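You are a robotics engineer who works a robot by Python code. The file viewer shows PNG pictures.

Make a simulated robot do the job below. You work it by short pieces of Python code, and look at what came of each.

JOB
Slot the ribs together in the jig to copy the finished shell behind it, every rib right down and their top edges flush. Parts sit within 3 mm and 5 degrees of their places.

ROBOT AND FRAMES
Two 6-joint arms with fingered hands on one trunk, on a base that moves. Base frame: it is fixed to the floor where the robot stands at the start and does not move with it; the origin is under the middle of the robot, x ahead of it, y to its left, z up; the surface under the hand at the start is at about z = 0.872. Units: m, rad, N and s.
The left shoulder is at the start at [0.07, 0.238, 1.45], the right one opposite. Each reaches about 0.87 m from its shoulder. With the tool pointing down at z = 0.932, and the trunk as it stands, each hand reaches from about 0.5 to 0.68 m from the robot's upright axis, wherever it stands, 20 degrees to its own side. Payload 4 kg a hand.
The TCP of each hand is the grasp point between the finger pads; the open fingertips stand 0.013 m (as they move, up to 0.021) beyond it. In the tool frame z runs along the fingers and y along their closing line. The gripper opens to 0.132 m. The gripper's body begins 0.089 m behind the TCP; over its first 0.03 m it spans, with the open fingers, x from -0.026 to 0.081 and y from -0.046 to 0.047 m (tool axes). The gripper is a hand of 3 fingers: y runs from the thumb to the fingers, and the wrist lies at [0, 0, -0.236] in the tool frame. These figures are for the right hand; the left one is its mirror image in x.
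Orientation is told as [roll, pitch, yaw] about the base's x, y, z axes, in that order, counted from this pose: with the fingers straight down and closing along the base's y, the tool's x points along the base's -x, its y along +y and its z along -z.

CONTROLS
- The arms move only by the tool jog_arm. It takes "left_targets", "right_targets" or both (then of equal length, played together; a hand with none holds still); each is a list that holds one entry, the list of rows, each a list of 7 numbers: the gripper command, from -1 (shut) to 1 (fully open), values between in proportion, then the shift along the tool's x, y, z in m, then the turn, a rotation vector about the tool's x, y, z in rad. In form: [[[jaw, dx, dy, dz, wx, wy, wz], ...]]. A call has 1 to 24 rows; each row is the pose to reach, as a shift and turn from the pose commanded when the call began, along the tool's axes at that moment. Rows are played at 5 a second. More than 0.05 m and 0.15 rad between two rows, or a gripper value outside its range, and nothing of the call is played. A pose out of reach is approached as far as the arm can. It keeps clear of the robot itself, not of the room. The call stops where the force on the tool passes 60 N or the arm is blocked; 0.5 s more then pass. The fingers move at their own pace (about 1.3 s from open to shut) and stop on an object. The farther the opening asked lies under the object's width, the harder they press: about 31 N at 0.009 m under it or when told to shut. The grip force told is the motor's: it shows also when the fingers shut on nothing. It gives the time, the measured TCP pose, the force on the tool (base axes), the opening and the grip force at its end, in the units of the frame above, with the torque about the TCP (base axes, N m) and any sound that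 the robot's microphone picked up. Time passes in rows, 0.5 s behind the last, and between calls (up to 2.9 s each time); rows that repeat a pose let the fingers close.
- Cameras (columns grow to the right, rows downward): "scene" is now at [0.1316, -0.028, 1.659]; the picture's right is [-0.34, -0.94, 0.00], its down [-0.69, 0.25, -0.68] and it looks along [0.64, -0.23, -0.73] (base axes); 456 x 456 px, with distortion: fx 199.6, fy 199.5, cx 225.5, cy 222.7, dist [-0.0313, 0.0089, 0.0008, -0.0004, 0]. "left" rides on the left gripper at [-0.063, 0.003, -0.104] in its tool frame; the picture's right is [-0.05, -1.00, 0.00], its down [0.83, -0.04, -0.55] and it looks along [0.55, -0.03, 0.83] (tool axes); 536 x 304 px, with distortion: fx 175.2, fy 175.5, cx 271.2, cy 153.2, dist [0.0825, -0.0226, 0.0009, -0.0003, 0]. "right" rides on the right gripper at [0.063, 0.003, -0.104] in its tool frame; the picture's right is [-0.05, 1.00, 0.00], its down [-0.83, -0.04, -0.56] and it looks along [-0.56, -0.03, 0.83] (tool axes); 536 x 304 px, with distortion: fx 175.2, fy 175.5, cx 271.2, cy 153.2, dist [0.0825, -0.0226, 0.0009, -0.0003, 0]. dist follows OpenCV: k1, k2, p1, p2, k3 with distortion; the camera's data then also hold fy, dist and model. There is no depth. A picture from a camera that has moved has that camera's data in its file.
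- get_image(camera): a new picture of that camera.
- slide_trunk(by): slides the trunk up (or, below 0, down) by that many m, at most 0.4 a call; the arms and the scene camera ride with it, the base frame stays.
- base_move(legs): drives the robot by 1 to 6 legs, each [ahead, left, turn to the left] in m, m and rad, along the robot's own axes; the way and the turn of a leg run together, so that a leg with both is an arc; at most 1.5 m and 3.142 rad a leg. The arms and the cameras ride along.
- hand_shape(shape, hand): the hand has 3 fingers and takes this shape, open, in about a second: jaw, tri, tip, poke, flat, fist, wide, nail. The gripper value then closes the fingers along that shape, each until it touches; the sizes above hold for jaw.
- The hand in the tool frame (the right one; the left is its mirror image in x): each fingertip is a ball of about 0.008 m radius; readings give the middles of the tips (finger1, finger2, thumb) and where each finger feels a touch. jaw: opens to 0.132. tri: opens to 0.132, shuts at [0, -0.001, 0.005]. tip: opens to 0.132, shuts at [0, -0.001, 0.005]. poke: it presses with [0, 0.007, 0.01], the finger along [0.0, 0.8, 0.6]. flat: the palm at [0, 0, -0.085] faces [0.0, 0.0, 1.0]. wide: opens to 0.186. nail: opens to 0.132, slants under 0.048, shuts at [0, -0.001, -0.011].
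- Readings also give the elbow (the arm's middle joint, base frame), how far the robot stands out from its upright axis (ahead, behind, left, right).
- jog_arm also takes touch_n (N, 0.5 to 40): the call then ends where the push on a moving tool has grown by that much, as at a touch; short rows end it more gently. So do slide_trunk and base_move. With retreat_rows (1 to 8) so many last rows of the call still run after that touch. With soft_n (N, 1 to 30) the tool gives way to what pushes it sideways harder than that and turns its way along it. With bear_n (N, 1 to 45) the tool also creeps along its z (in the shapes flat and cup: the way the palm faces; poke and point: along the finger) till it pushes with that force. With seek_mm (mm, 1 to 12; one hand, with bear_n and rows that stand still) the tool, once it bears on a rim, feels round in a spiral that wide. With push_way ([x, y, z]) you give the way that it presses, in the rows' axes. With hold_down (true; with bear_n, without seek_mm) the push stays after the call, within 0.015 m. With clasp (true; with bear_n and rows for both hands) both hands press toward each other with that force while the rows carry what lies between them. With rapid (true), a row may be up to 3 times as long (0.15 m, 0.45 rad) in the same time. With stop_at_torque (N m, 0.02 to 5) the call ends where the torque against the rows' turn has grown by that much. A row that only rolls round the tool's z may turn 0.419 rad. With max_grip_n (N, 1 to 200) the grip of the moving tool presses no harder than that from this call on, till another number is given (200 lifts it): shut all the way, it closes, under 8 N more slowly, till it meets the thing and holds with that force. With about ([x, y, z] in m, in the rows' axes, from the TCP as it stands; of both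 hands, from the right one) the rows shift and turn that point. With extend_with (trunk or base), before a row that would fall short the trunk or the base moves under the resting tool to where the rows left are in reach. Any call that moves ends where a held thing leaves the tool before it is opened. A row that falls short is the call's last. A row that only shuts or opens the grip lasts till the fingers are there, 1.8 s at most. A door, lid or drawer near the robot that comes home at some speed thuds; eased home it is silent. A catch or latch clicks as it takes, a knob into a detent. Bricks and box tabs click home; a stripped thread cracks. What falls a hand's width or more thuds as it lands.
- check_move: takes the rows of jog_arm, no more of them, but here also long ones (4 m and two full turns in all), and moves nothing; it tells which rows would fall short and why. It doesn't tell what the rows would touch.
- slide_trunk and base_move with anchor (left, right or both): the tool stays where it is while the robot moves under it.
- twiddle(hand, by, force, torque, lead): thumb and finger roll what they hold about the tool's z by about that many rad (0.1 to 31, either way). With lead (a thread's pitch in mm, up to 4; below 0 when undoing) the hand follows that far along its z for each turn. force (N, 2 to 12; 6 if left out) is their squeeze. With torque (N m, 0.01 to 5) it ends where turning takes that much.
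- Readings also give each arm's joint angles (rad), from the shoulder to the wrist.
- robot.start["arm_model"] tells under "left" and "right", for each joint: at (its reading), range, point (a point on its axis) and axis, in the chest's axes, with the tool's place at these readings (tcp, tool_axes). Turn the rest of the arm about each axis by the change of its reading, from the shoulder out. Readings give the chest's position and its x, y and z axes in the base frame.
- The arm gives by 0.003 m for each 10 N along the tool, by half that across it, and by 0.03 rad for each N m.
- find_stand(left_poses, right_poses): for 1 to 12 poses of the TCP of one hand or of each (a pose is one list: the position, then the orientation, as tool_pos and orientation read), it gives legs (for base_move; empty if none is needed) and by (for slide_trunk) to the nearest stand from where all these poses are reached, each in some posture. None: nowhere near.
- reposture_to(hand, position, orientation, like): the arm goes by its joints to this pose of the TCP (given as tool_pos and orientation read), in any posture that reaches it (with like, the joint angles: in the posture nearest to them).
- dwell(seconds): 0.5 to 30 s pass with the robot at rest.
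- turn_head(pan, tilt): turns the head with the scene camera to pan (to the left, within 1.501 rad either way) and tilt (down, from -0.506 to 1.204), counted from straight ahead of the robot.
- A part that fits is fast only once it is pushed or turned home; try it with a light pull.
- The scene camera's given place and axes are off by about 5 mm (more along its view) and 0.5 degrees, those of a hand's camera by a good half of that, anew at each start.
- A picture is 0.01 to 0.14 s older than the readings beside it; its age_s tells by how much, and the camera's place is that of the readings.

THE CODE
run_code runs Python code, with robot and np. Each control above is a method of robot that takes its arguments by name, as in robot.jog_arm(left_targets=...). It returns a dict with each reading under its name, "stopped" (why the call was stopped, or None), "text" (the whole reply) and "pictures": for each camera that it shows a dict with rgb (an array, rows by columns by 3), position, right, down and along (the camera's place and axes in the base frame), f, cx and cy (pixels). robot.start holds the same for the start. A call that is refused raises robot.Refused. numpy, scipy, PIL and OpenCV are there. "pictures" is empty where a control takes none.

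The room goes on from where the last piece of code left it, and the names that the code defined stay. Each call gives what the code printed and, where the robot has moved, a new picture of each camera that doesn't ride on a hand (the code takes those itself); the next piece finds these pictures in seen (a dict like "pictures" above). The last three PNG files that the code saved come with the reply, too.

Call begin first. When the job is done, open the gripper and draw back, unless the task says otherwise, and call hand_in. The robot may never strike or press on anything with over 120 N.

Request:
begin()

```text
The code runs in /workdir/runs/start0.
clock: 0.0
left_tool_pos: [0.503, 0.2119, 1.0261]
left_orientation: [0.0, 0.002, 0.001]
left_contact_force: [0.6, 0.5, -0.2]
left_ft_torque: [0.03, 0.0, -0.04]
left_width: 0.1321
left_finger_force: 0.2
left_shape: jaw
left_fingertips: [[-0.0123, 0.0733, 0.0047], [0.0122, 0.0734, 0.006], [0.0002, -0.0751, 0.0039]]
left_joint angles: [0.328, -0.08, 0.0, 1.681, -0.084, -2.007, 1.56]
left_elbow: [0.2018, 0.2128, 1.1574]
right_tool_pos: [0.5307, -0.2131, 1.0259]
right_orientation: [0.0, 0.002, -0.001]
right_contact_force: [0.3, 0.4, -0.1]
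right_ft_torque: [-0.02, -0.01, -0.02]
right_width: 0.132
right_finger_force: 0.0
right_shape: jaw
right_fingertips: [[0.013, 0.0741, 0.0048], [-0.012, 0.0743, 0.0047], [-0.0005, -0.0745, 0.0034]]
right_joint angles: [0.412, -0.068, 0.0, 1.559, -0.068, -1.969, -1.571]
right_elbow: [0.2248, -0.2174, 1.1682]
trunk travel left (down, up): [-0.895, 0.045]
robot x, y, heading: [0.0013, -0.0015, -0.0]
stands out: [0.59, 0.235, 0.297, 0.299]
chest position: [0.0038, -0.0003, 1.4495]
chest axes: [[1.0, 0.0, -0.0027], [0.0, 1.0, 0.0], [0.0027, 0.0, 1.0]]
head pan, tilt: [-0.347, 0.82]
at 0 s; pictures: scene
```

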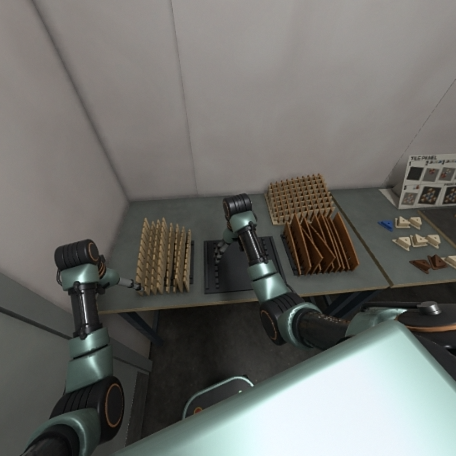

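```python
import cv2, json
from PIL import Image
def save(p, name, s=2, crop=None):
    im = p['rgb'] if isinstance(p, dict) else p
    if crop: im = im[crop[1]:crop[3], crop[0]:crop[2]]
    im = cv2.resize(im, None, fx=s, fy=s, interpolation=cv2.INTER_CUBIC)
    Image.fromarray(im).save(name)
print(robot.start.keys())
print({k:v for k,v in robot.start['pictures']['scene'].items() if k!='rgb'})
print(robot.start['arm_model'])
save(robot.start['pictures']['scene'],'s.png',4,(110,150,400,320))
L=robot.get_image(camera='left'); R=robot.get_image(camera='right')
print(L['text'])
save(L['pictures']['left'],'l.png'); save(R['pictures']['right'],'r.png')
```

```text
dict_keys(['stopped', 'text', 'clock', 'left_tool_pos', 'left_orientation', 'left_contact_force', 'left_ft_torque', 'left_width', 'left_finger_force', 'left_shape', 'left_fingertips', 'left_joint angles', 'left_elbow', 'right_tool_pos', 'right_orientation', 'right_contact_force', 'right_ft_torque', 'right_width', 'right_finger_force', 'right_shape', 'right_fingertips', 'right_joint angles', 'right_elbow', 'trunk travel left (down, up)', 'robot x, y, heading', 'stands out', 'chest position', 'chest axes', 'head pan, tilt', 'pictures', 'arm_model'])
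{'position': array([ 0.1316, -0.028 ,  1.659 ]), 'right': array([-3.404e-01, -9.403e-01,  9.000e-04]), 'down': array([-0.6893,  0.2489, -0.6804]), 'along': array([ 0.6396, -0.2322, -0.7328]), 'f': 199.6, 'cx': 225.5, 'cy': 222.7, 'fy': 199.5, 'dist': array([-0.0313,  0.0089,  0.0008, -0.0004,  0.    ]), 'model': 'radial', 'age_s': 0.04}
{'left': {'at': [0.32795, -0.07976, 0.0, 1.68162, -0.08325, -2.00748, 1.56102], 'range': [[-1.15192, 2.96706], [-0.40143, 2.56563], [0.0, 0.0], [0.03491, 2.51327], [-2.86234, 2.86234], [-2.00713, 2.00713], [-3.00197, 3.00197]], 'point': [[0.0661, 0.1679, 0.0006], [0.0661, 0.2377, 0.0006], [0.0973, 0.23, -0.09], [0.1982, 0.2121, -0.2919], [0.3022, 0.2107, -0.2758], [0.4962, 0.2126, -0.1842], [0.4964, 0.2126, -0.2392]], 'axis': [[0.0, -1.0, 0.0], [0.9458, 0.0, 0.3246], [0.0, 0.0, 0.0], [-0.0259, -0.9968, 0.0754], [-0.9043, -0.0088, -0.4269], [0.0097, -1.0, 0.0001], [-0.0043, 0.0001, 1.0]], 'slides': [False, False, False, False, False, False, False], 'tcp': [0.4972, 0.2125, -0.4205], 'tool_axes': [[-1.0, 0.0, -0.0043], [0.0, 1.0, -0.0001], [0.0043, -0.0001, -1.0]]}, 'right': {'at': [0.41207, -0.06824, 0.0, 1.55806, -0.06807, -1.96838, -1.56992], 'range': [[-1.15192, 2.96706], [-0.40143, 2.56563], [0.0, 0.0], [0.03491, 2.51327], [-2.86234, 2.86234], [-2.00713, 2.00713], [-3.00197, 3.00197]], 'point': [[0.0661, -0.1679, 0.0006], [0.0661, -0.2377, 0.0006], [0.1048, -0.2311, -0.0872], [0.2224, -0.2158, -0.28], [0.3269, -0.2136, -0.268], [0.5244, -0.2135, -0.1841], [0.5246, -0.2135, -0.2391]], 'axis': [[0.0, -1.0, 0.0], [-0.9152, 0.0, -0.4029], [0.0, 0.0, 0.0], [0.0275, -0.9977, -0.0625], [0.9203, 0.0009, 0.3912], [0.0009, -1.0, 0.0001], [0.0044, -0.0001, -1.0]], 'slides': [False, False, False, False, False, False, False], 'tcp': [0.5254, -0.2135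, -0.4204], 'tool_axes': [[-1.0, -0.0001, -0.0044], [-0.0001, 1.0, -0.0001], [0.0044, -0.0001, -1.0]]}}
taken
at 0 s; pictures: s.png, l.png, r.png
```

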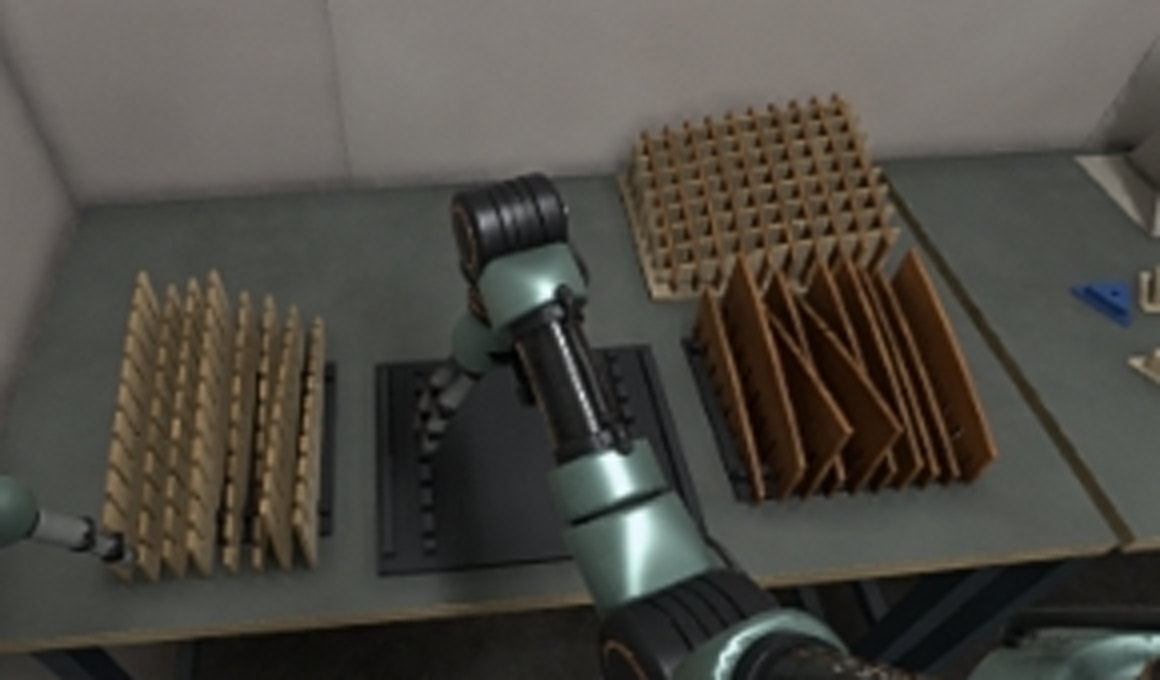

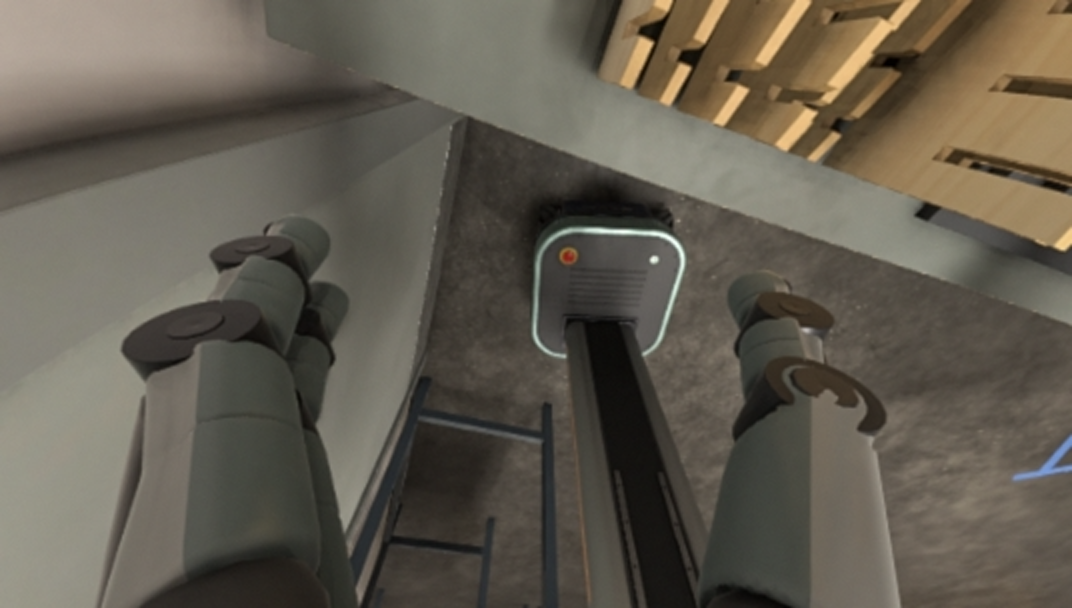

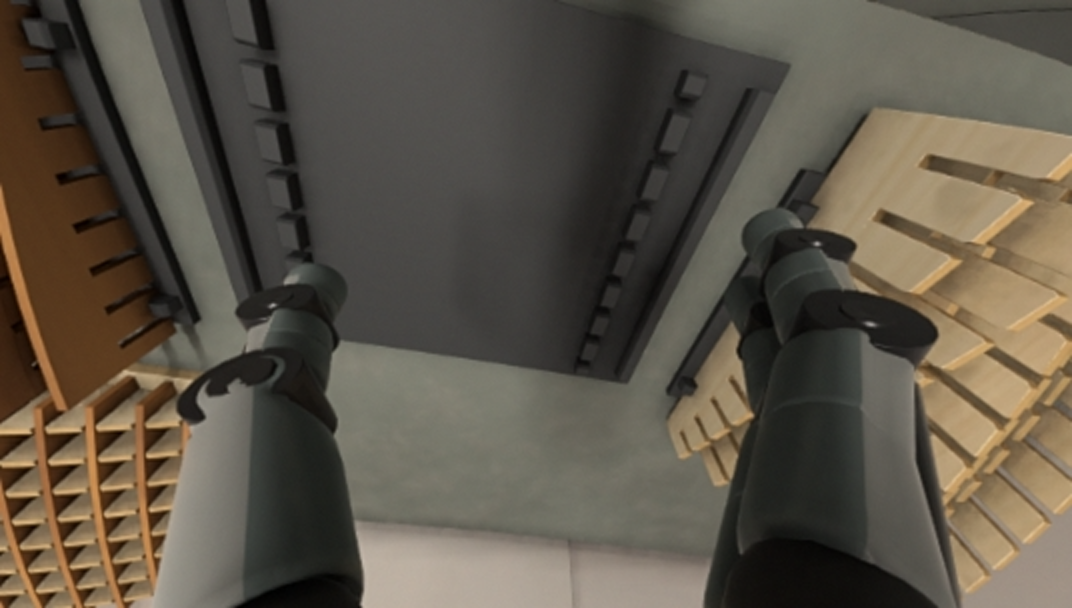

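```python
from scipy.spatial.transform import Rotation as Rot
import pickle, time, os
np.set_printoptions(precision=4, suppress=True, linewidth=160)
def KD(p):
    return np.array([[p['f'],0,p['cx']],[0,p.get('fy',p['f']),p['cy']],[0,0,1.]]), np.array(p['dist'],float)
def camR(p):
    M=np.array([p['right'],p['down'],p['along']],float).T
    U,S,Vt=np.linalg.svd(M); return U@Vt
def ray(p,uv):
    K,D=KD(p); uv=np.array(uv,float).reshape(-1,1,2)
    n=cv2.undistortPointsIter(uv,K,D,None,None,(cv2.TERM_CRITERIA_COUNT|cv2.TERM_CRITERIA_EPS,100,1e-10)).reshape(-1,2)
    d=np.c_[n,np.ones(len(n))]@camR(p).T
    return d/np.linalg.norm(d,axis=1,keepdims=True)
def onz(p,uv,z):
    d=ray(p,uv); o=np.array(p['position'])
    return o+d*((z-o[2])/d[:,2])[:,None]
def proj(p,X):
    X=np.array(X,float).reshape(-1,3); c=(X-np.array(p['position']))@camR(p)
    K,D=KD(p); x=c[:,0]/c[:,2]; y=c[:,1]/c[:,2]; r2=x*x+y*y
    k=1+D[0]*r2+D[1]*r2*r2+D[4]*r2**3
    xd=x*k+2*D[2]*x*y+D[3]*(r2+2*x*x); yd=y*k+D[2]*(r2+2*y*y)+2*D[3]*x*y
    uv=np.c_[K[0,0]*xd+K[0,2],K[1,1]*yd+K[1,2]]
    uv[(c[:,2]<=0.005)|(r2>4.2)]=-1e4
    return uv
S0=robot.start['pictures']['scene']
f=lambda u,v:((u+.5)/4-.5+110,(v+.5)/4-.5+150)
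for n,uv in dict(jigFL=(378,575),jigBL=(376,365),jigBR=(651,346),edgeL=(0,645),edgeR=(1120,545),backL=(80,205),backR=(1075,152),shellFL=(652,297),shellBL=(618,175),rackL=(335,365),rackL2=(333,535),rackR=(683,340),rackR2=(738,500)).items():
    print(n,onz(S0,[f(*uv)],0.872))
R0=R['pictures']['right']; print({k:v for k,v in R0.items() if k!='rgb'})
for uv in [(790,64),(627,381)]: print(onz(R0,[np.array(uv)/2],0.878))
print(os.listdir('.'))
```

```text
jigFL [[ 0.4797 -0.0625  0.872 ]]
jigBL [[ 0.7396 -0.1334  0.872 ]]
jigBR [[ 0.6503 -0.4695  0.872 ]]
edgeL [[0.5345 0.2997 0.872 ]]
edgeR [[ 0.2406 -0.8063  0.872 ]]
backL [[1.1842 0.2052 0.872 ]]
backR [[ 0.7739 -1.3309  0.872 ]]
shellFL [[ 0.7246 -0.5122  0.872 ]]
shellBL [[ 0.9718 -0.5896  0.872 ]]
rackL [[ 0.7568 -0.0855  0.872 ]]
rackL2 [[ 0.5376 -0.0298  0.872 ]]
rackR [[ 0.645  -0.5129  0.872 ]]
rackR2 [[ 0.4269 -0.4535  0.872 ]]
{'position': array([ 0.4676, -0.2097,  1.1301]), 'right': array([ 0.052 ,  0.9987, -0.0002]), 'down': array([ 0.8305, -0.0431,  0.5553]), 'along': array([ 0.5546, -0.029 , -0.8316]), 'f': 175.2, 'cx': 271.2, 'cy': 153.2, 'fy': 175.5, 'dist': array([ 0.0825, -0.0226,  0.0009, -0.0003,  0.    ]), 'model': 'radial', 'age_s': 0.052}
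[[ 0.477  -0.0686  0.878 ]]
[[ 0.7293 -0.1388  0.878 ]]
['now.json', '.link', 'r.png', '.new', '.mark', 's.png', '.shown', 'l.png', 'printed.txt', 'pics']
at 0 s; pictures: none, as the robot has not moved
```

```python
from scipy.optimize import least_squares
RD=np.diag([-1.,1,-1])
ST=dict(robot.start)
LOG=[]
def upd(r):
    for k,v in r.items():
        if k not in('pictures',): ST[k]=v
    return r
def rpy2R(o): return Rot.from_euler('xyz',o).as_matrix()@RD
def R2rpy(R): return Rot.from_matrix(R@RD).as_euler('xyz')
def pose(h): return np.array(ST[h+'_tool_pos'],float), rpy2R(ST[h+'_orientation'])
AM=robot.start['arm_model']
def fk_chest(h,q):
    m=AM[h]; Rr=np.eye(3); t=np.zeros(3); pts=[]
    for i in range(7):
        a=np.array(m['axis'][i]); p=np.array(m['point'][i]); pts.append(Rr@p+t)
        if np.linalg.norm(a)<.5: continue
        Ri=Rot.from_rotvec(a/np.linalg.norm(a)*(q[i]-m['at'][i])).as_matrix()
        t=t+Rr@(p-Ri@p); Rr=Rr@Ri
    return Rr@np.array(m['tcp'])+t, Rr@np.array(m['tool_axes']).T, np.array(pts)
def chest(): return np.array(ST['chest position']), np.array(ST['chest axes']).T
def ik(h,p,Rt,q0=None,ch=None):
    cp,cR=ch or chest(); pc=cR.T@(p-cp); Rc=cR.T@Rt
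    q0=np.array(ST[h+'_joint angles'] if q0 is None else q0,float); idx=[0,1,3,4,5,6]
    rg=np.array(AM[h]['range'])[idx]
    def res(x):
        q=q0.copy(); q[idx]=x; a,b,_=fk_chest(h,q)
        return np.r_[a-pc,0.2*Rot.from_matrix(b@Rc.T).as_rotvec()]
    s=least_squares(res,np.clip(q0[idx],rg[:,0]+1e-4,rg[:,1]-1e-4),bounds=(rg[:,0],rg[:,1]))
    q=q0.copy(); q[idx]=s.x
    return q,np.linalg.norm(s.fun)
for h in('left','right'):
    a,b,_=fk_chest(h,ST[h+'_joint angles']); cp,cR=chest(); print(cR@a+cp,pose(h)[0],R2rpy(cR@b))
# reach map for right hand, tool down
for dz in (0.045,0,-0.1):
  for z in (0.93,1.0,1.1):
    out=[]
    for y in (0.1,0,-0.24,-0.5):
        xs=[x for x in np.arange(0.2,0.85,0.025) if ik('right',np.array([x,y,z]),RD,ch=(np.array([0,0,1.4495+dz]),np.eye(3)))[1]<1e-3]
        out.append((y,round(min(xs),3),round(max(xs),3)) if xs else (y,None))
    print(dz,z,out)
```

```text
[0.4999 0.2122 1.0275] [0.503  0.2119 1.0261] [ 0.0004 -0.0015 -0.0008]
[ 0.528  -0.2139  1.0279] [ 0.5307 -0.2131  1.0259] [-0.0002 -0.0019  0.0011]
0.045 0.93 [(0.1, None), (0, np.float64(0.55), np.float64(0.55)), (-0.24, np.float64(0.2), np.float64(0.6)), (-0.5, np.float64(0.2), np.float64(0.525))]
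0.045 1.0 [(0.1, None), (0, np.float64(0.6), np.float64(0.6)), (-0.24, np.float64(0.2), np.float64(0.65)), (-0.5, np.float64(0.3), np.float64(0.575))]
0.045 1.1 [(0.1, None), (0, None), (-0.24, np.float64(0.55), np.float64(0.675)), (-0.5, np.float64(0.375), np.float64(0.625))]
0 0.93 [(0.1, None), (0, np.float64(0.575), np.float64(0.575)), (-0.24, np.float64(0.2), np.float64(0.625)), (-0.5, np.float64(0.275), np.float64(0.575))]
0 1.0 [(0.1, None), (0, None), (-0.24, np.float64(0.225), np.float64(0.65)), (-0.5, np.float64(0.35), np.float64(0.6))]
0 1.1 [(0.1, None), (0, None), (-0.24, np.float64(0.6), np.float64(0.675)), (-0.5, np.float64(0.4), np.float64(0.625))]
-0.1 0.93 [(0.1, None), (0, np.float64(0.625), np.float64(0.625)), (-0.24, np.float64(0.525), np.float64(0.675)), (-0.5, np.float64(0.375), np.float64(0.6))]
-0.1 1.0 [(0.1, None), (0, None), (-0.24, np.float64(0.6), np.float64(0.675)), (-0.5, np.float64(0.4), np.float64(0.625))]
-0.1 1.1 [(0.1, None), (0, np.float64(0.65), np.float64(0.65)), (-0.24, np.float64(0.675), np.float64(0.7)), (-0.5, np.float64(0.425), np.float64(0.65))]
at 0 s; pictures: none, as the robot has not moved
```

```python
ims=[]
for pan,tilt in [(1.2,0.8),(0.3,1.2),(-1.2,0.8),(-0.5,0.7)]:
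    r=upd(robot.turn_head(pan=pan,tilt=tilt)); 
    p=robot.get_image(camera='scene')['pictures']['scene']; ims.append(p)
Image.fromarray(cv2.resize(np.vstack([np.hstack([ims[0]['rgb'],ims[1]['rgb']]),np.hstack([ims[2]['rgb'],ims[3]['rgb']])]),None,fx=1.5,fy=1.5,interpolation=cv2.INTER_CUBIC)).save('a.png')
print(r['text'])
```

```text
clock: 7.1
left_tool_pos: [0.5029, 0.2121, 1.0262]
left_orientation: [0.0, 0.002, 0.001]
left_contact_force: [0.4, 1.0, 0.7]
left_ft_torque: [0.0, -0.02, 0.0]
left_width: 0.1321
left_finger_force: 0.1
left_shape: jaw
left_fingertips: [[-0.0123, 0.0733, 0.0047], [0.0122, 0.0734, 0.006], [0.0002, -0.0751, 0.0039]]
left_joint angles: [0.328, -0.079, 0.0, 1.681, -0.082, -2.009, 1.56]
left_elbow: [0.2018, 0.2128, 1.1574]
right_tool_pos: [0.5307, -0.2129, 1.0259]
right_orientation: [0.0, 0.002, -0.001]
right_contact_force: [0.6, 0.5, -0.8]
right_ft_torque: [0.05, 0.01, -0.02]
right_width: 0.132
right_finger_force: 0.0
right_shape: jaw
right_fingertips: [[0.013, 0.0741, 0.0048], [-0.012, 0.0743, 0.0047], [-0.0005, -0.0745, 0.0034]]
right_joint angles: [0.412, -0.068, 0.0, 1.557, -0.068, -1.969, -1.569]
right_elbow: [0.227, -0.2155, 1.168]
trunk travel left (down, up): [-0.895, 0.045]
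robot x, y, heading: [0.0013, -0.0015, -0.0]
stands out: [0.59, 0.235, 0.297, 0.299]
chest position: [0.0038, -0.0003, 1.4495]
chest axes: [[1.0, 0.0, -0.0027], [0.0, 1.0, 0.0], [0.0027, 0.0, 1.0]]
head pan, tilt: [-0.499, 0.702]
at 7 s; pictures: scene, a.png
```

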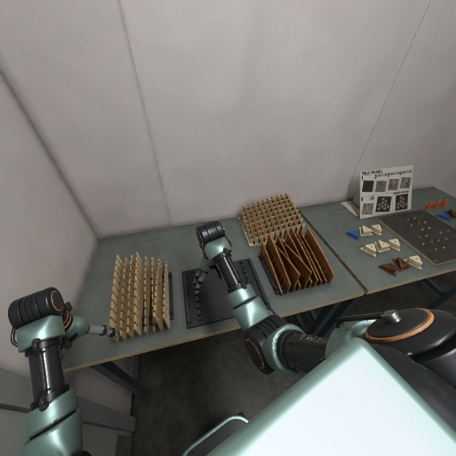

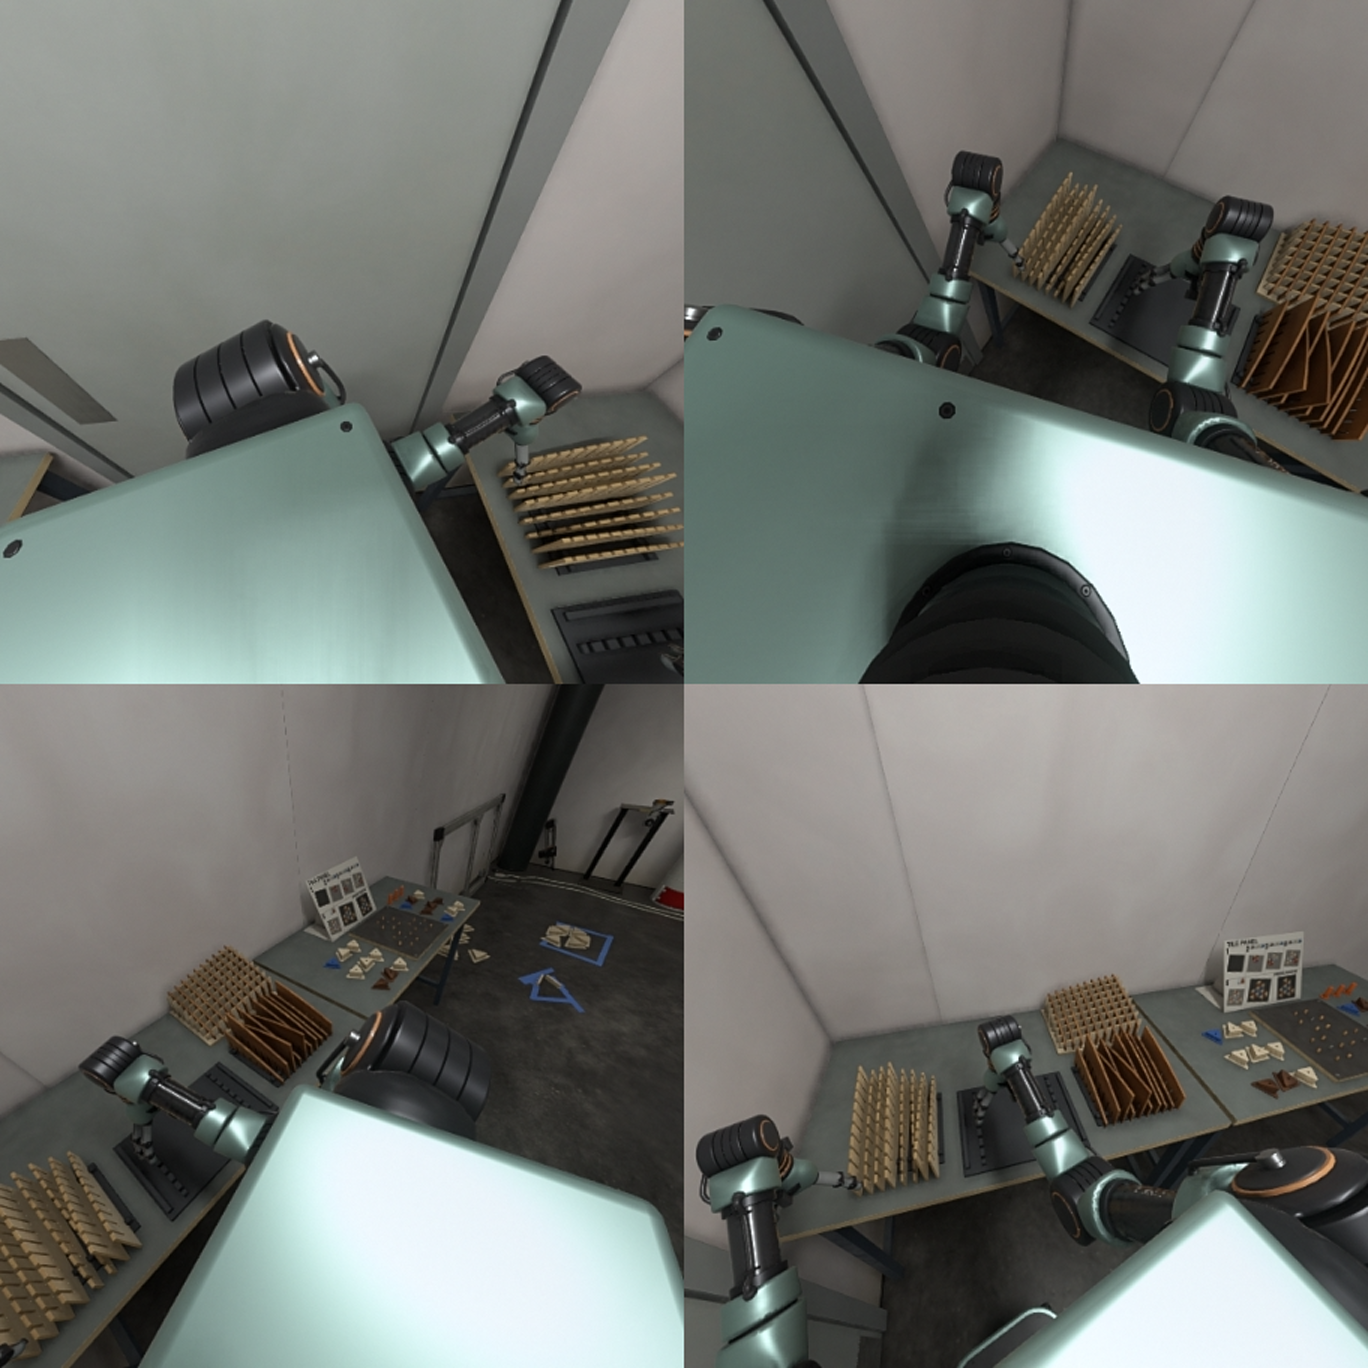

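```python
TH=np.radians(-15.0)
B=Rot.from_euler('z',TH).as_matrix()
def b2w(p): return np.array(p,float)@B.T
def w2b(p): return np.array(p,float)@B
def Rb(yaw=0,pitch=0,roll=0):
    # degrees, bench frame; pitch<0 tips the fingers ahead
    return B@Rot.from_euler('xyz',[roll,pitch,yaw],degrees=True).as_matrix()@RD
JAW={'left':1.0,'right':1.0}
def rows_to(h,p,Rt,jaw,step=0.04,astep=0.12,n=None,start=None):
    p0,R0=start or pose(h)
    d=R0.T@(np.array(p)-p0); w=Rot.from_matrix(R0.T@Rt).as_rotvec()
    N=n or max(1,int(np.ceil(max(np.linalg.norm(d)/step,np.linalg.norm(w)/astep))))
    return [[float(jaw)]+list(map(float,d*k/N))+list(map(float,w*k/N)) for k in range(1,N+1)]
def brief(h,r=None):
    p,Rr=pose(h); e=np.degrees(Rot.from_matrix(B.T@Rr@RD).as_euler('xyz'))
    print(f"{h[0]} t={ST['clock']:.0f} p={w2b(p)} rpy={np.round(e,2)} F={np.round(w2b(ST[h+'_contact_force']),1)} T={np.round(w2b(ST[h+'_ft_torque']),2)} w={ST[h+'_width']} g={ST[h+'_finger_force']}", ('STOP:'+str(r['stopped'])) if r is not None and r['stopped'] else '')
def extra(r):
    for l in r['text'].split('\n'):
        k=l.split(':')[0]
        if not(k.startswith('left_') or k.startswith('right_') or k in('clock','trunk travel left (down, up)','robot x, y, heading','stands out','chest position','chest axes','head pan, tilt')): print('   >>',l)
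def move(h,pb=None,Rt=None,jaw=None,step=0.04,astep=0.12,n=None,hold=0,quiet=False,**kw):
    if jaw is not None: JAW[h]=jaw
    p0,R0=pose(h); p=p0 if pb is None else b2w(pb); Rt=R0 if Rt is None else Rt
    while True:
        rows=rows_to(h,p,Rt,JAW[h],step,astep,n)
        last=len(rows)+hold<=24
        rows=rows+[rows[-1]]*hold if last else rows[:min(24,max(1,len(rows)-1))]
        r=upd(robot.jog_arm(**{h+'_targets':[rows]},**kw))
        if last or r['stopped']: break
        n=None
    if not quiet or r['stopped']: brief(h,r); extra(r)
    return r
def chk(h,pb,Rt):
    r=robot.check_move(**{h+'_targets':[rows_to(h,b2w(pb),Rt,JAW[h],n=6)]}); print(r['text'])
def basepose():
    x,y,a=ST['robot x, y, heading']; q=w2b([x,y,0]); return np.array([q[0],q[1],a-TH])
def base_to(u,v,a=0,**kw):
    x,y,h=ST['robot x, y, heading']; t=b2w([u,v,0]); d=Rot.from_euler('z',-h).apply([t[0]-x,t[1]-y,0]); da=np.radians(a)+TH-h
    legs=[]
    if np.hypot(d[0],d[1])>0.002: legs.append([float(d[0]),float(d[1]),0.])
    if abs(da)>0.004: legs.append([0.,0.,float(da)])
    if not legs: return
    r=upd(robot.base_move(legs=legs,**kw)); print('base',basepose(),r['stopped']); extra(r); return r
def trunk(by,**kw):
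    r=upd(robot.slide_trunk(by=float(by),**kw)); print('trunk',ST['trunk travel left (down, up)'],r['stopped']); return r
PICS={}
def shot(cam,name=None):
    p=robot.get_image(camera=cam)['pictures'][cam]; p=dict(p)
    p['st']={k:v for k,v in ST.items() if k not in('arm_model','pictures')}
    if name: PICS[name]=p
    return p
trunk(0.045)
brief('left');brief('right')
for h in('left','right'):
    p,Rr=pose(h); Rt=Rot.from_euler('y',-35,degrees=True).as_matrix()@Rr
    pt=p+np.array([0.0,0.02 if h=='left' else -0.02,0.12])
    print(ik(h,pt,Rt)); move(h,w2b(pt),Rt)
```

```text
trunk [-0.94, 0.0] None
l t=8 p=[0.4303 0.335  1.0708] rpy=[ 0.    0.11 15.06] F=[-0.1  0.4  0.4] T=[ 0.01  0.01 -0.01] w=0.1321 g=0.0 
r t=8 p=[ 0.5682 -0.0693  1.0698] rpy=[ 0.    0.11 14.94] F=[-0.2 -0.4 -0.6] T=[ 0.01 -0.01 -0.02] w=0.132 g=0.1 
(array([ 0.0883, -0.0359,  0.    ,  2.2969, -0.0316, -1.7755,  1.5475]), np.float64(1.45309228842685e-09))
l t=10 p=[0.4234 0.3541 1.1908] rpy=[ -0.06 -35.12  14.94] F=[-0.2  0.1  0. ] T=[-0.01  0.02  0.01] w=0.1321 g=0.1 
   >> left joints allow a turn about the tool's z of: [4.538, -1.396]
(array([ 0.1644, -0.0258,  0.    ,  2.1923, -0.0238, -1.7484, -1.5851]), np.float64(3.33057168713263e-11))
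r t=11 p=[ 0.5724 -0.0895  1.1926] rpy=[ -0.17 -35.18  15.  ] F=[-0.  -0.7 -0.2] T=[ 0.01  0.03 -0.02] w=0.132 g=0.1 
   >> right joints allow a turn about the tool's z of: [4.538, -1.396]
at 11 s; pictures: scene
```

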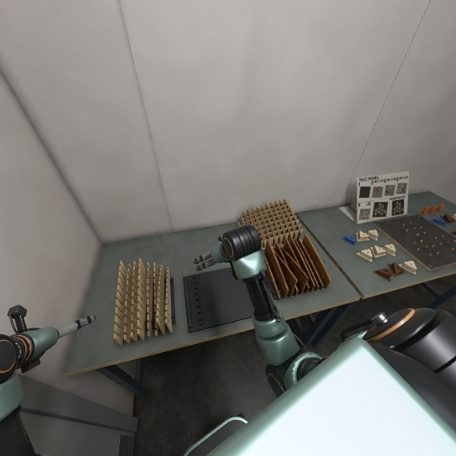

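```python
base_to(0.0,0.0,0)
brief('left');brief('right'); print(ST['stands out'])
upd(robot.turn_head(pan=-0.15,tilt=0.85))
p=shot('scene','s1'); save(p,'s.png',4,(80,130,400,330))
save(shot('left','l1'),'l.png'); save(shot('right','r1'),'r.png')
```

```text
base [ 0.0004  0.0022 -0.0022] None
l t=13 p=[0.5025 0.2321 1.1904] rpy=[ -0.11 -35.01   0.05] F=[ 0.3 -0.7 -0.1] T=[0.   0.   0.02] w=0.1321 g=0.2 
r t=13 p=[ 0.5295 -0.2327  1.1913] rpy=[ -0.11 -34.95   0.05] F=[-0.5  0.7 -0.4] T=[-0.01 -0.02 -0.03] w=0.132 g=0.0 
[0.555, 0.268, 0.316, 0.318]
at 14 s; pictures: scene, s.png, l.png, r.png
```

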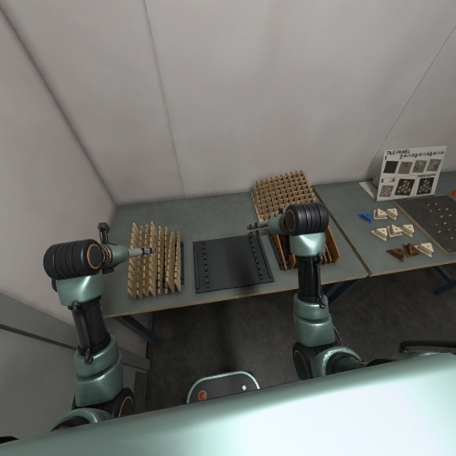

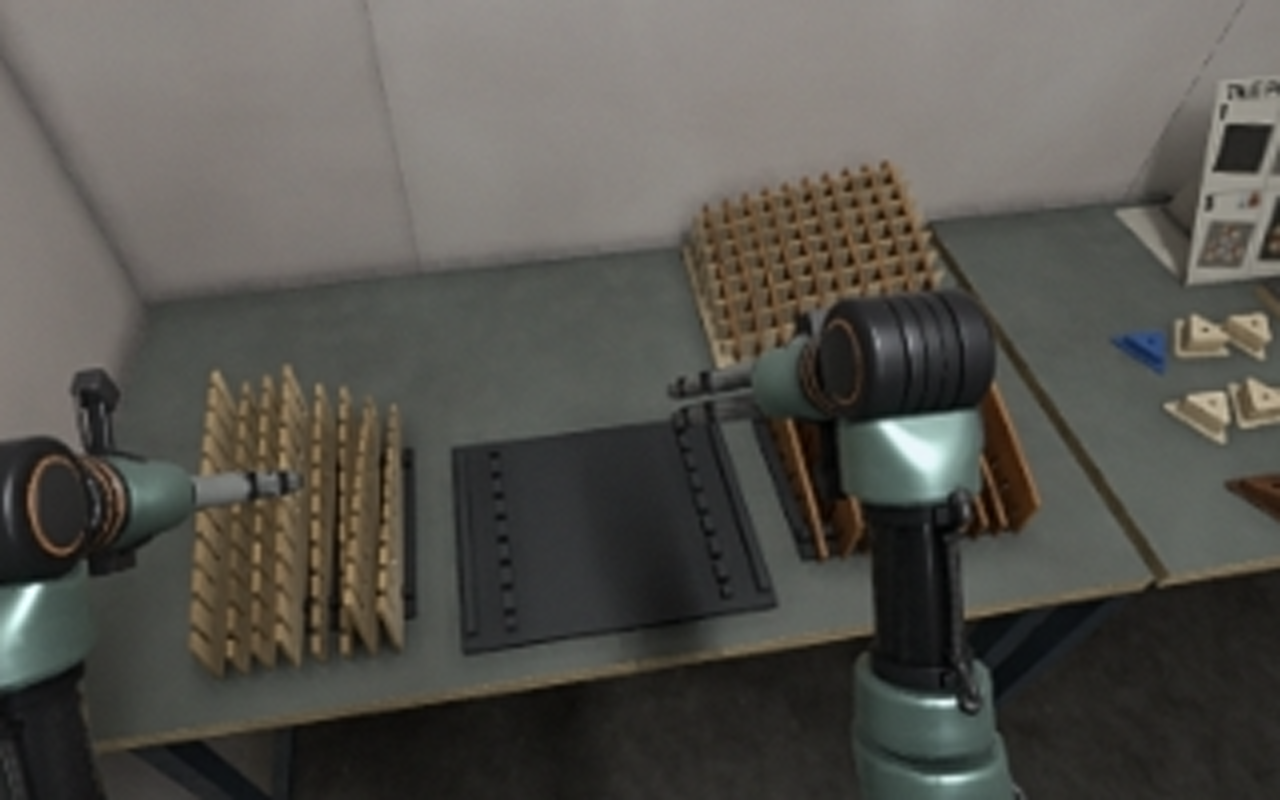

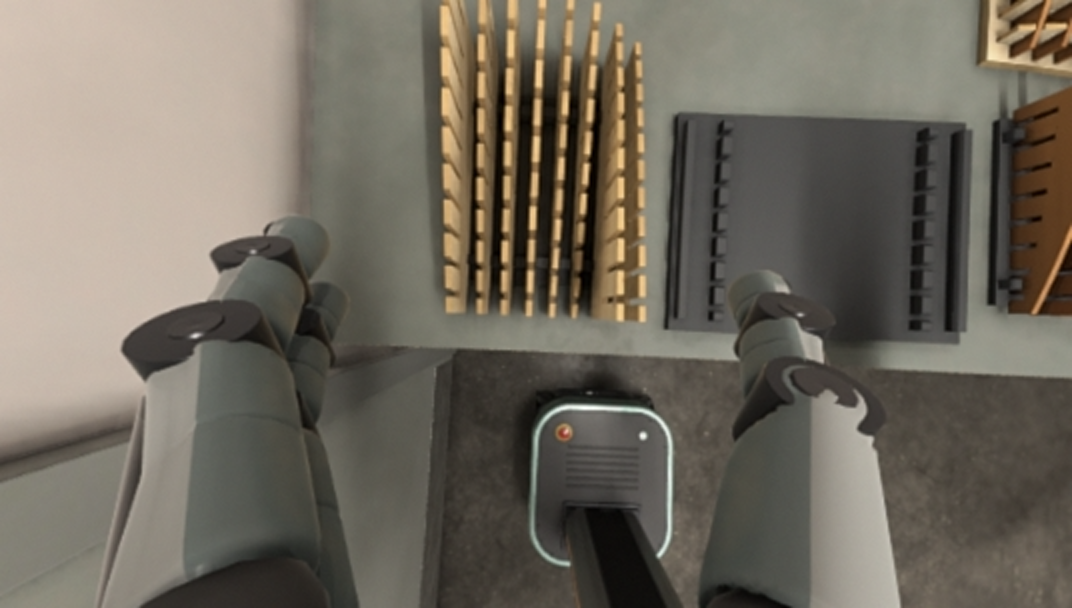

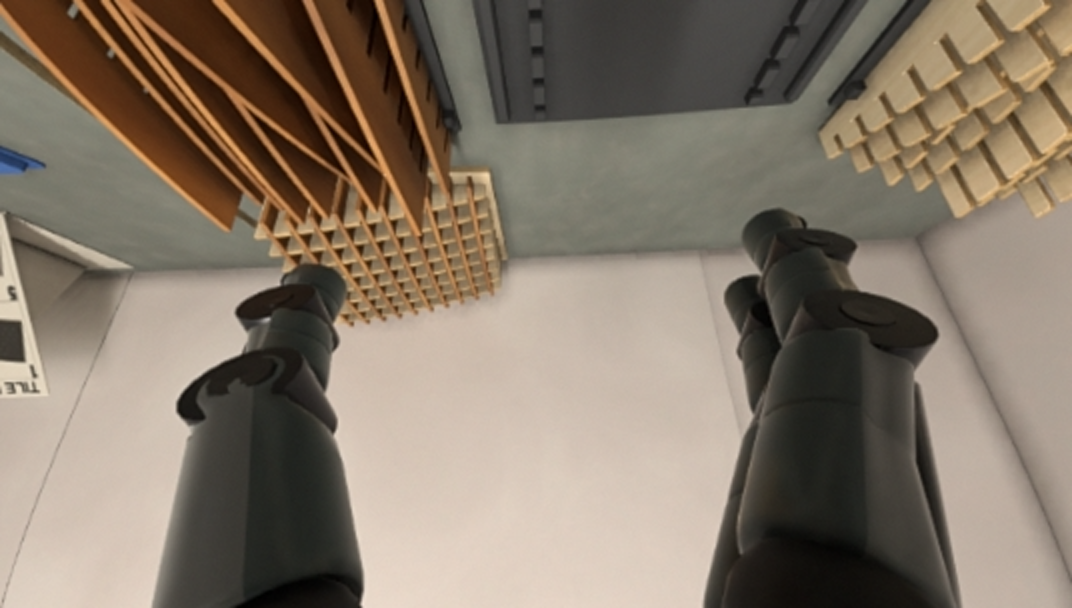

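```python
def jw(w): return float(np.clip(w/0.132*2-1,-1,1))
ims=[]
for shape in('jaw','nail'):
    upd(robot.hand_shape(shape=shape,hand='right'))
    for w in (0.03,0.012):
        move('right',jaw=jw(w),hold=4); print(ST['right_fingertips'])
        ims.append(shot('right',f'f_{shape}_{w}')['rgb'][60:,120:420])
save(np.vstack([np.hstack(ims[:2]),np.hstack(ims[2:])]),'a.png',2.3)
```

```text
r t=19 p=[ 0.5276 -0.2331  1.1925] rpy=[ -0.11 -34.95   0.05] F=[ 0.  -0.5  0. ] T=[0.01 0.02 0.  ] w=0.0302 g=0.0 
   >> right joints allow a turn about the tool's z of: [4.538, -1.396]
[[0.0121, 0.0231, 0.0057], [-0.0122, 0.0231, 0.005], [-0.0007, -0.0231, 0.004]]
r t=21 p=[ 0.5279 -0.2334  1.1925] rpy=[ -0.11 -34.95   0.05] F=[-0.4 -0.6  0.4] T=[ 0.   -0.01  0.01] w=0.0124 g=0.0 
   >> right joints allow a turn about the tool's z of: [4.538, -1.396]
[[0.0119, 0.0138, 0.0051], [-0.0124, 0.0145, 0.0054], [-0.0002, -0.0155, 0.0034]]
r t=25 p=[ 0.5278 -0.2334  1.1925] rpy=[ -0.11 -34.95   0.05] F=[ 0.2  0.5 -0.5] T=[ 0.03 -0.    0.02] w=0.0308 g=0.1 
   >> right joints allow a turn about the tool's z of: [4.538, -1.396]
[[0.0121, 0.0221, -0.011], [-0.0126, 0.0226, -0.0093], [-0.0005, -0.025, -0.0126]]
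r t=26 p=[ 0.5278 -0.2334  1.1925] rpy=[ -0.11 -34.95   0.05] F=[-0.3  0.7 -0.1] T=[ 0.01 -0.01 -0.01] w=0.0129 g=0.0 
   >> right joints allow a turn about the tool's z of: [4.538, -1.396]
[[0.0117, 0.0141, -0.0106], [-0.0115, 0.014, -0.0105], [0.0004, -0.0159, -0.0125]]
at 26 s; pictures: scene, a.png
```

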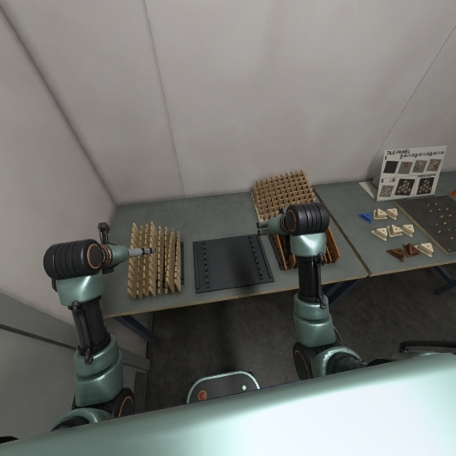

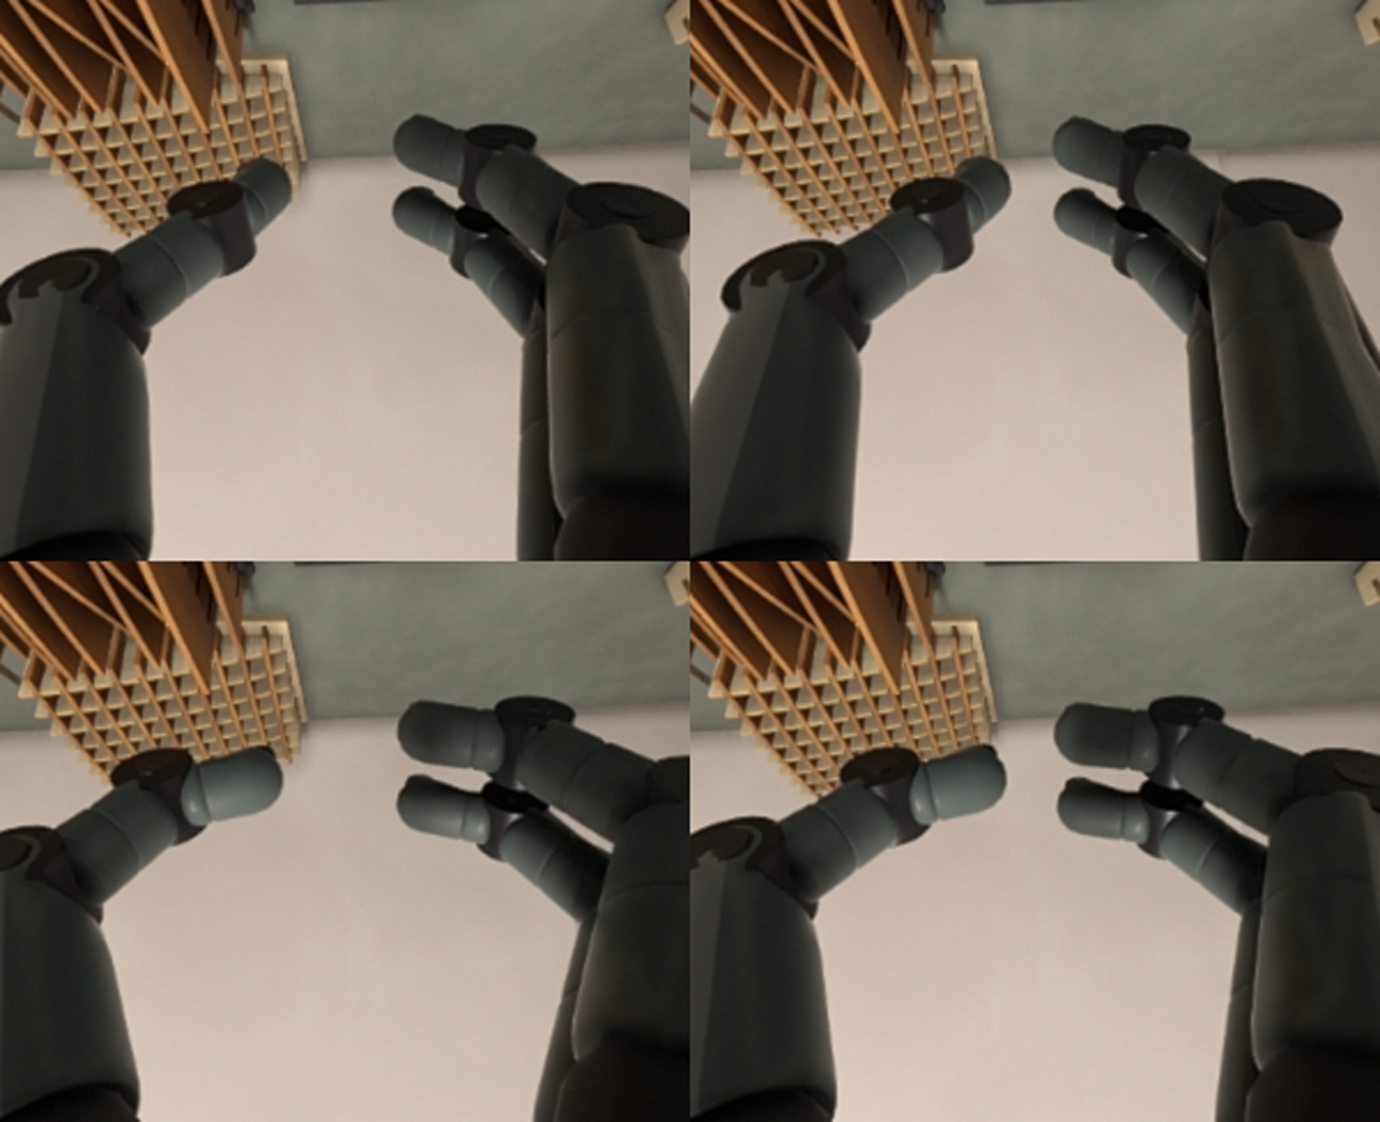

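```python
def rectify(p,o,ax,ay,w,h,res):
    # o: top-left point (world), ax, ay: unit dirs; w,h in m; res m/px
    W,H=int(round(w/res)),int(round(h/res)); gx,gy=np.meshgrid(np.arange(W)*res,np.arange(H)*res)
    X=np.array(o)+gx[...,None]*np.array(ax)+gy[...,None]*np.array(ay)
    uv=proj(p,X.reshape(-1,3)).reshape(H,W,2).astype(np.float32)
    return cv2.remap(p['rgb'],uv[...,0],uv[...,1],cv2.INTER_CUBIC)
def grid(im,res,x0,y0,sx=1,sy=1,st=0.01,lab=2,col=(0,255,255),alpha=0.35,sc=1000):
    im=im.copy(); o=im.copy(); H,W=im.shape[:2]; T=[]
    for k in range(-200,200):
        x=(k*st-x0)*sx/res
        if 0<=x<W:
            cv2.line(o,(int(round(x)),0),(int(round(x)),H),col,1)
            if k%lab==0: T.append((f'{k*st*sc:.0f}',(int(x)+2,12)))
        y=(k*st-y0)*sy/res
        if 0<=y<H:
            cv2.line(o,(0,int(round(y))),(W,int(round(y))),col,1)
            if k%lab==0: T.append((f'{k*st*sc:.0f}',(2,int(y)-2)))
    im=cv2.addWeighted(o,alpha,im,1-alpha,0)
    for t,q in T: cv2.putText(im,t,q,cv2.FONT_HERSHEY_SIMPLEX,0.4,(255,255,0),1,cv2.LINE_AA)
    return im
for shape in('tip','tri','jaw'):
    upd(robot.hand_shape(shape=shape,hand='right'))
    move('right',jaw=jw(0.012),hold=6,quiet=True); print(shape,ST['right_fingertips']); shot('right',f'f_{shape}_0.012')
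ims=[]
for shape in('jaw','tip','tri'):
    p=PICS[f'f_{shape}_0.012']; t=np.array(p['st']['right_tool_pos']); Rr=rpy2R(p['st']['right_orientation'])
    a=rectify(p,t+Rr@[0,-0.07,-0.06],Rr[:,1],Rr[:,2],0.07,0.085,0.0002); b=rectify(p,t+Rr@[0.012,0,-0.06],Rr[:,1],Rr[:,2],0.07,0.085,0.0002)
    ims.append(grid(np.hstack([a,b]),0.0002,-0.07,-0.06,lab=1))
save(np.vstack(ims),'a.png',1)
```

```text
tip [[0.0125, 0.0127, 0.0052], [-0.0116, 0.0138, 0.0054], [0.0001, -0.014, 0.0042]]
tri [[0.012, 0.013, 0.0048], [-0.0114, 0.0123, 0.0051], [-0.0006, -0.015, 0.0042]]
jaw [[0.0123, 0.0139, 0.0047], [-0.0116, 0.0144, 0.0061], [0.0001, -0.0153, 0.0039]]
at 40 s; pictures: scene, a.png
```

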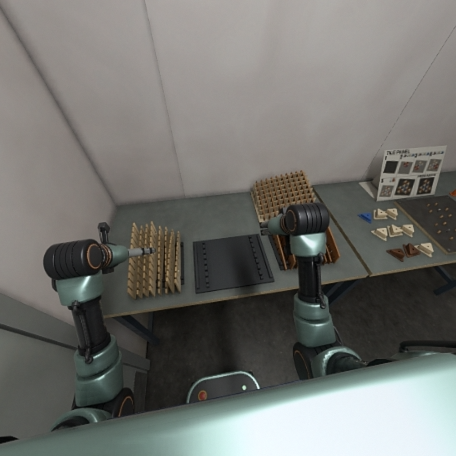

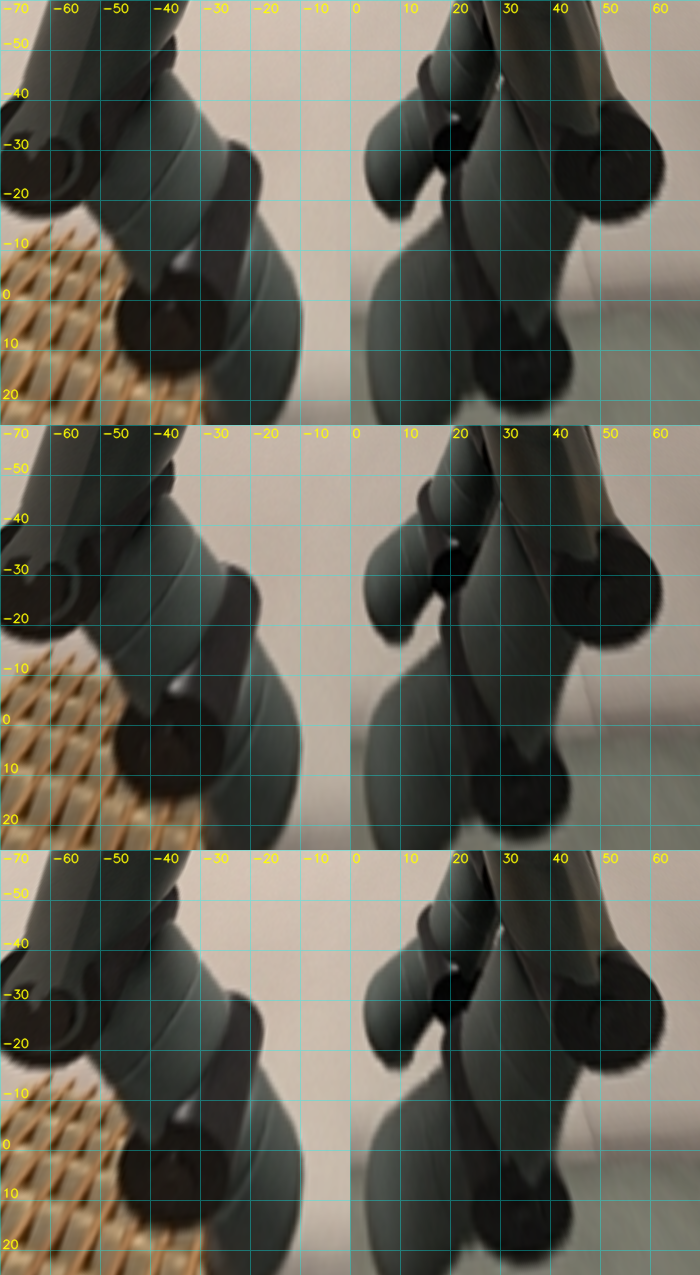

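```python
upd(robot.hand_shape(shape='wide',hand='right')); upd(robot.hand_shape(shape='wide',hand='left')); JAW['left']=JAW['right']=1.0
def reach(h,pb,Rt,q0=None,ch=None):
    q,e=ik(h,b2w(pb),Rt,q0,ch); rg=np.array(AM[h]['range']); m=np.minimum(q-rg[:,0],rg[:,1]-q); m[2]=9
    return e<1e-3, q, m.min()
def view(h,pb,Rt,name,settle=1):
    ok,q,m=reach(h,pb,Rt)
    if not ok: print('unreachable',name,pb,q); return
    r=move(h,pb,Rt,hold=settle,quiet=True); 
    return shot(h,name)
def montage(names,fn='a.png',s=1.4,cols=2):
    ims=[(PICS[n]['rgb'] if isinstance(n,str) else n).copy() for n in names]
    for n,im in zip(names,ims):
        if isinstance(n,str): cv2.putText(im,n,(3,im.shape[0]-5),cv2.FONT_HERSHEY_SIMPLEX,0.45,(0,255,255),1,cv2.LINE_AA)
    while len(ims)%cols: ims.append(ims[0]*0)
    save(np.vstack([np.hstack(ims[i:i+cols]) for i in range(0,len(ims),cols)]),fn,s)
k=0
for pb,Rt in [([0.60,0.30,1.10],Rb(0,-35,-15)),([0.70,0.29,1.10],Rb(0,-35,-10)),([0.70,0.21,1.08],Rb(0,-35,0)),([0.58,0.21,1.08],Rb(0,-35,0)),([0.58,0.12,1.08],Rb(0,-35,15)),([0.70,0.12,1.08],Rb(0,-35,15))]:
    view('left',pb,Rt,f'LA{k}'); k+=1
montage([n for n in PICS if n.startswith('LA')])
```

```text
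unreachable LA4 [0.58, 0.12, 1.08] [ 0.1984 -0.4014  0.      1.6556 -0.5306 -1.2803  1.5857]
at 50 s; pictures: scene, a.png
```

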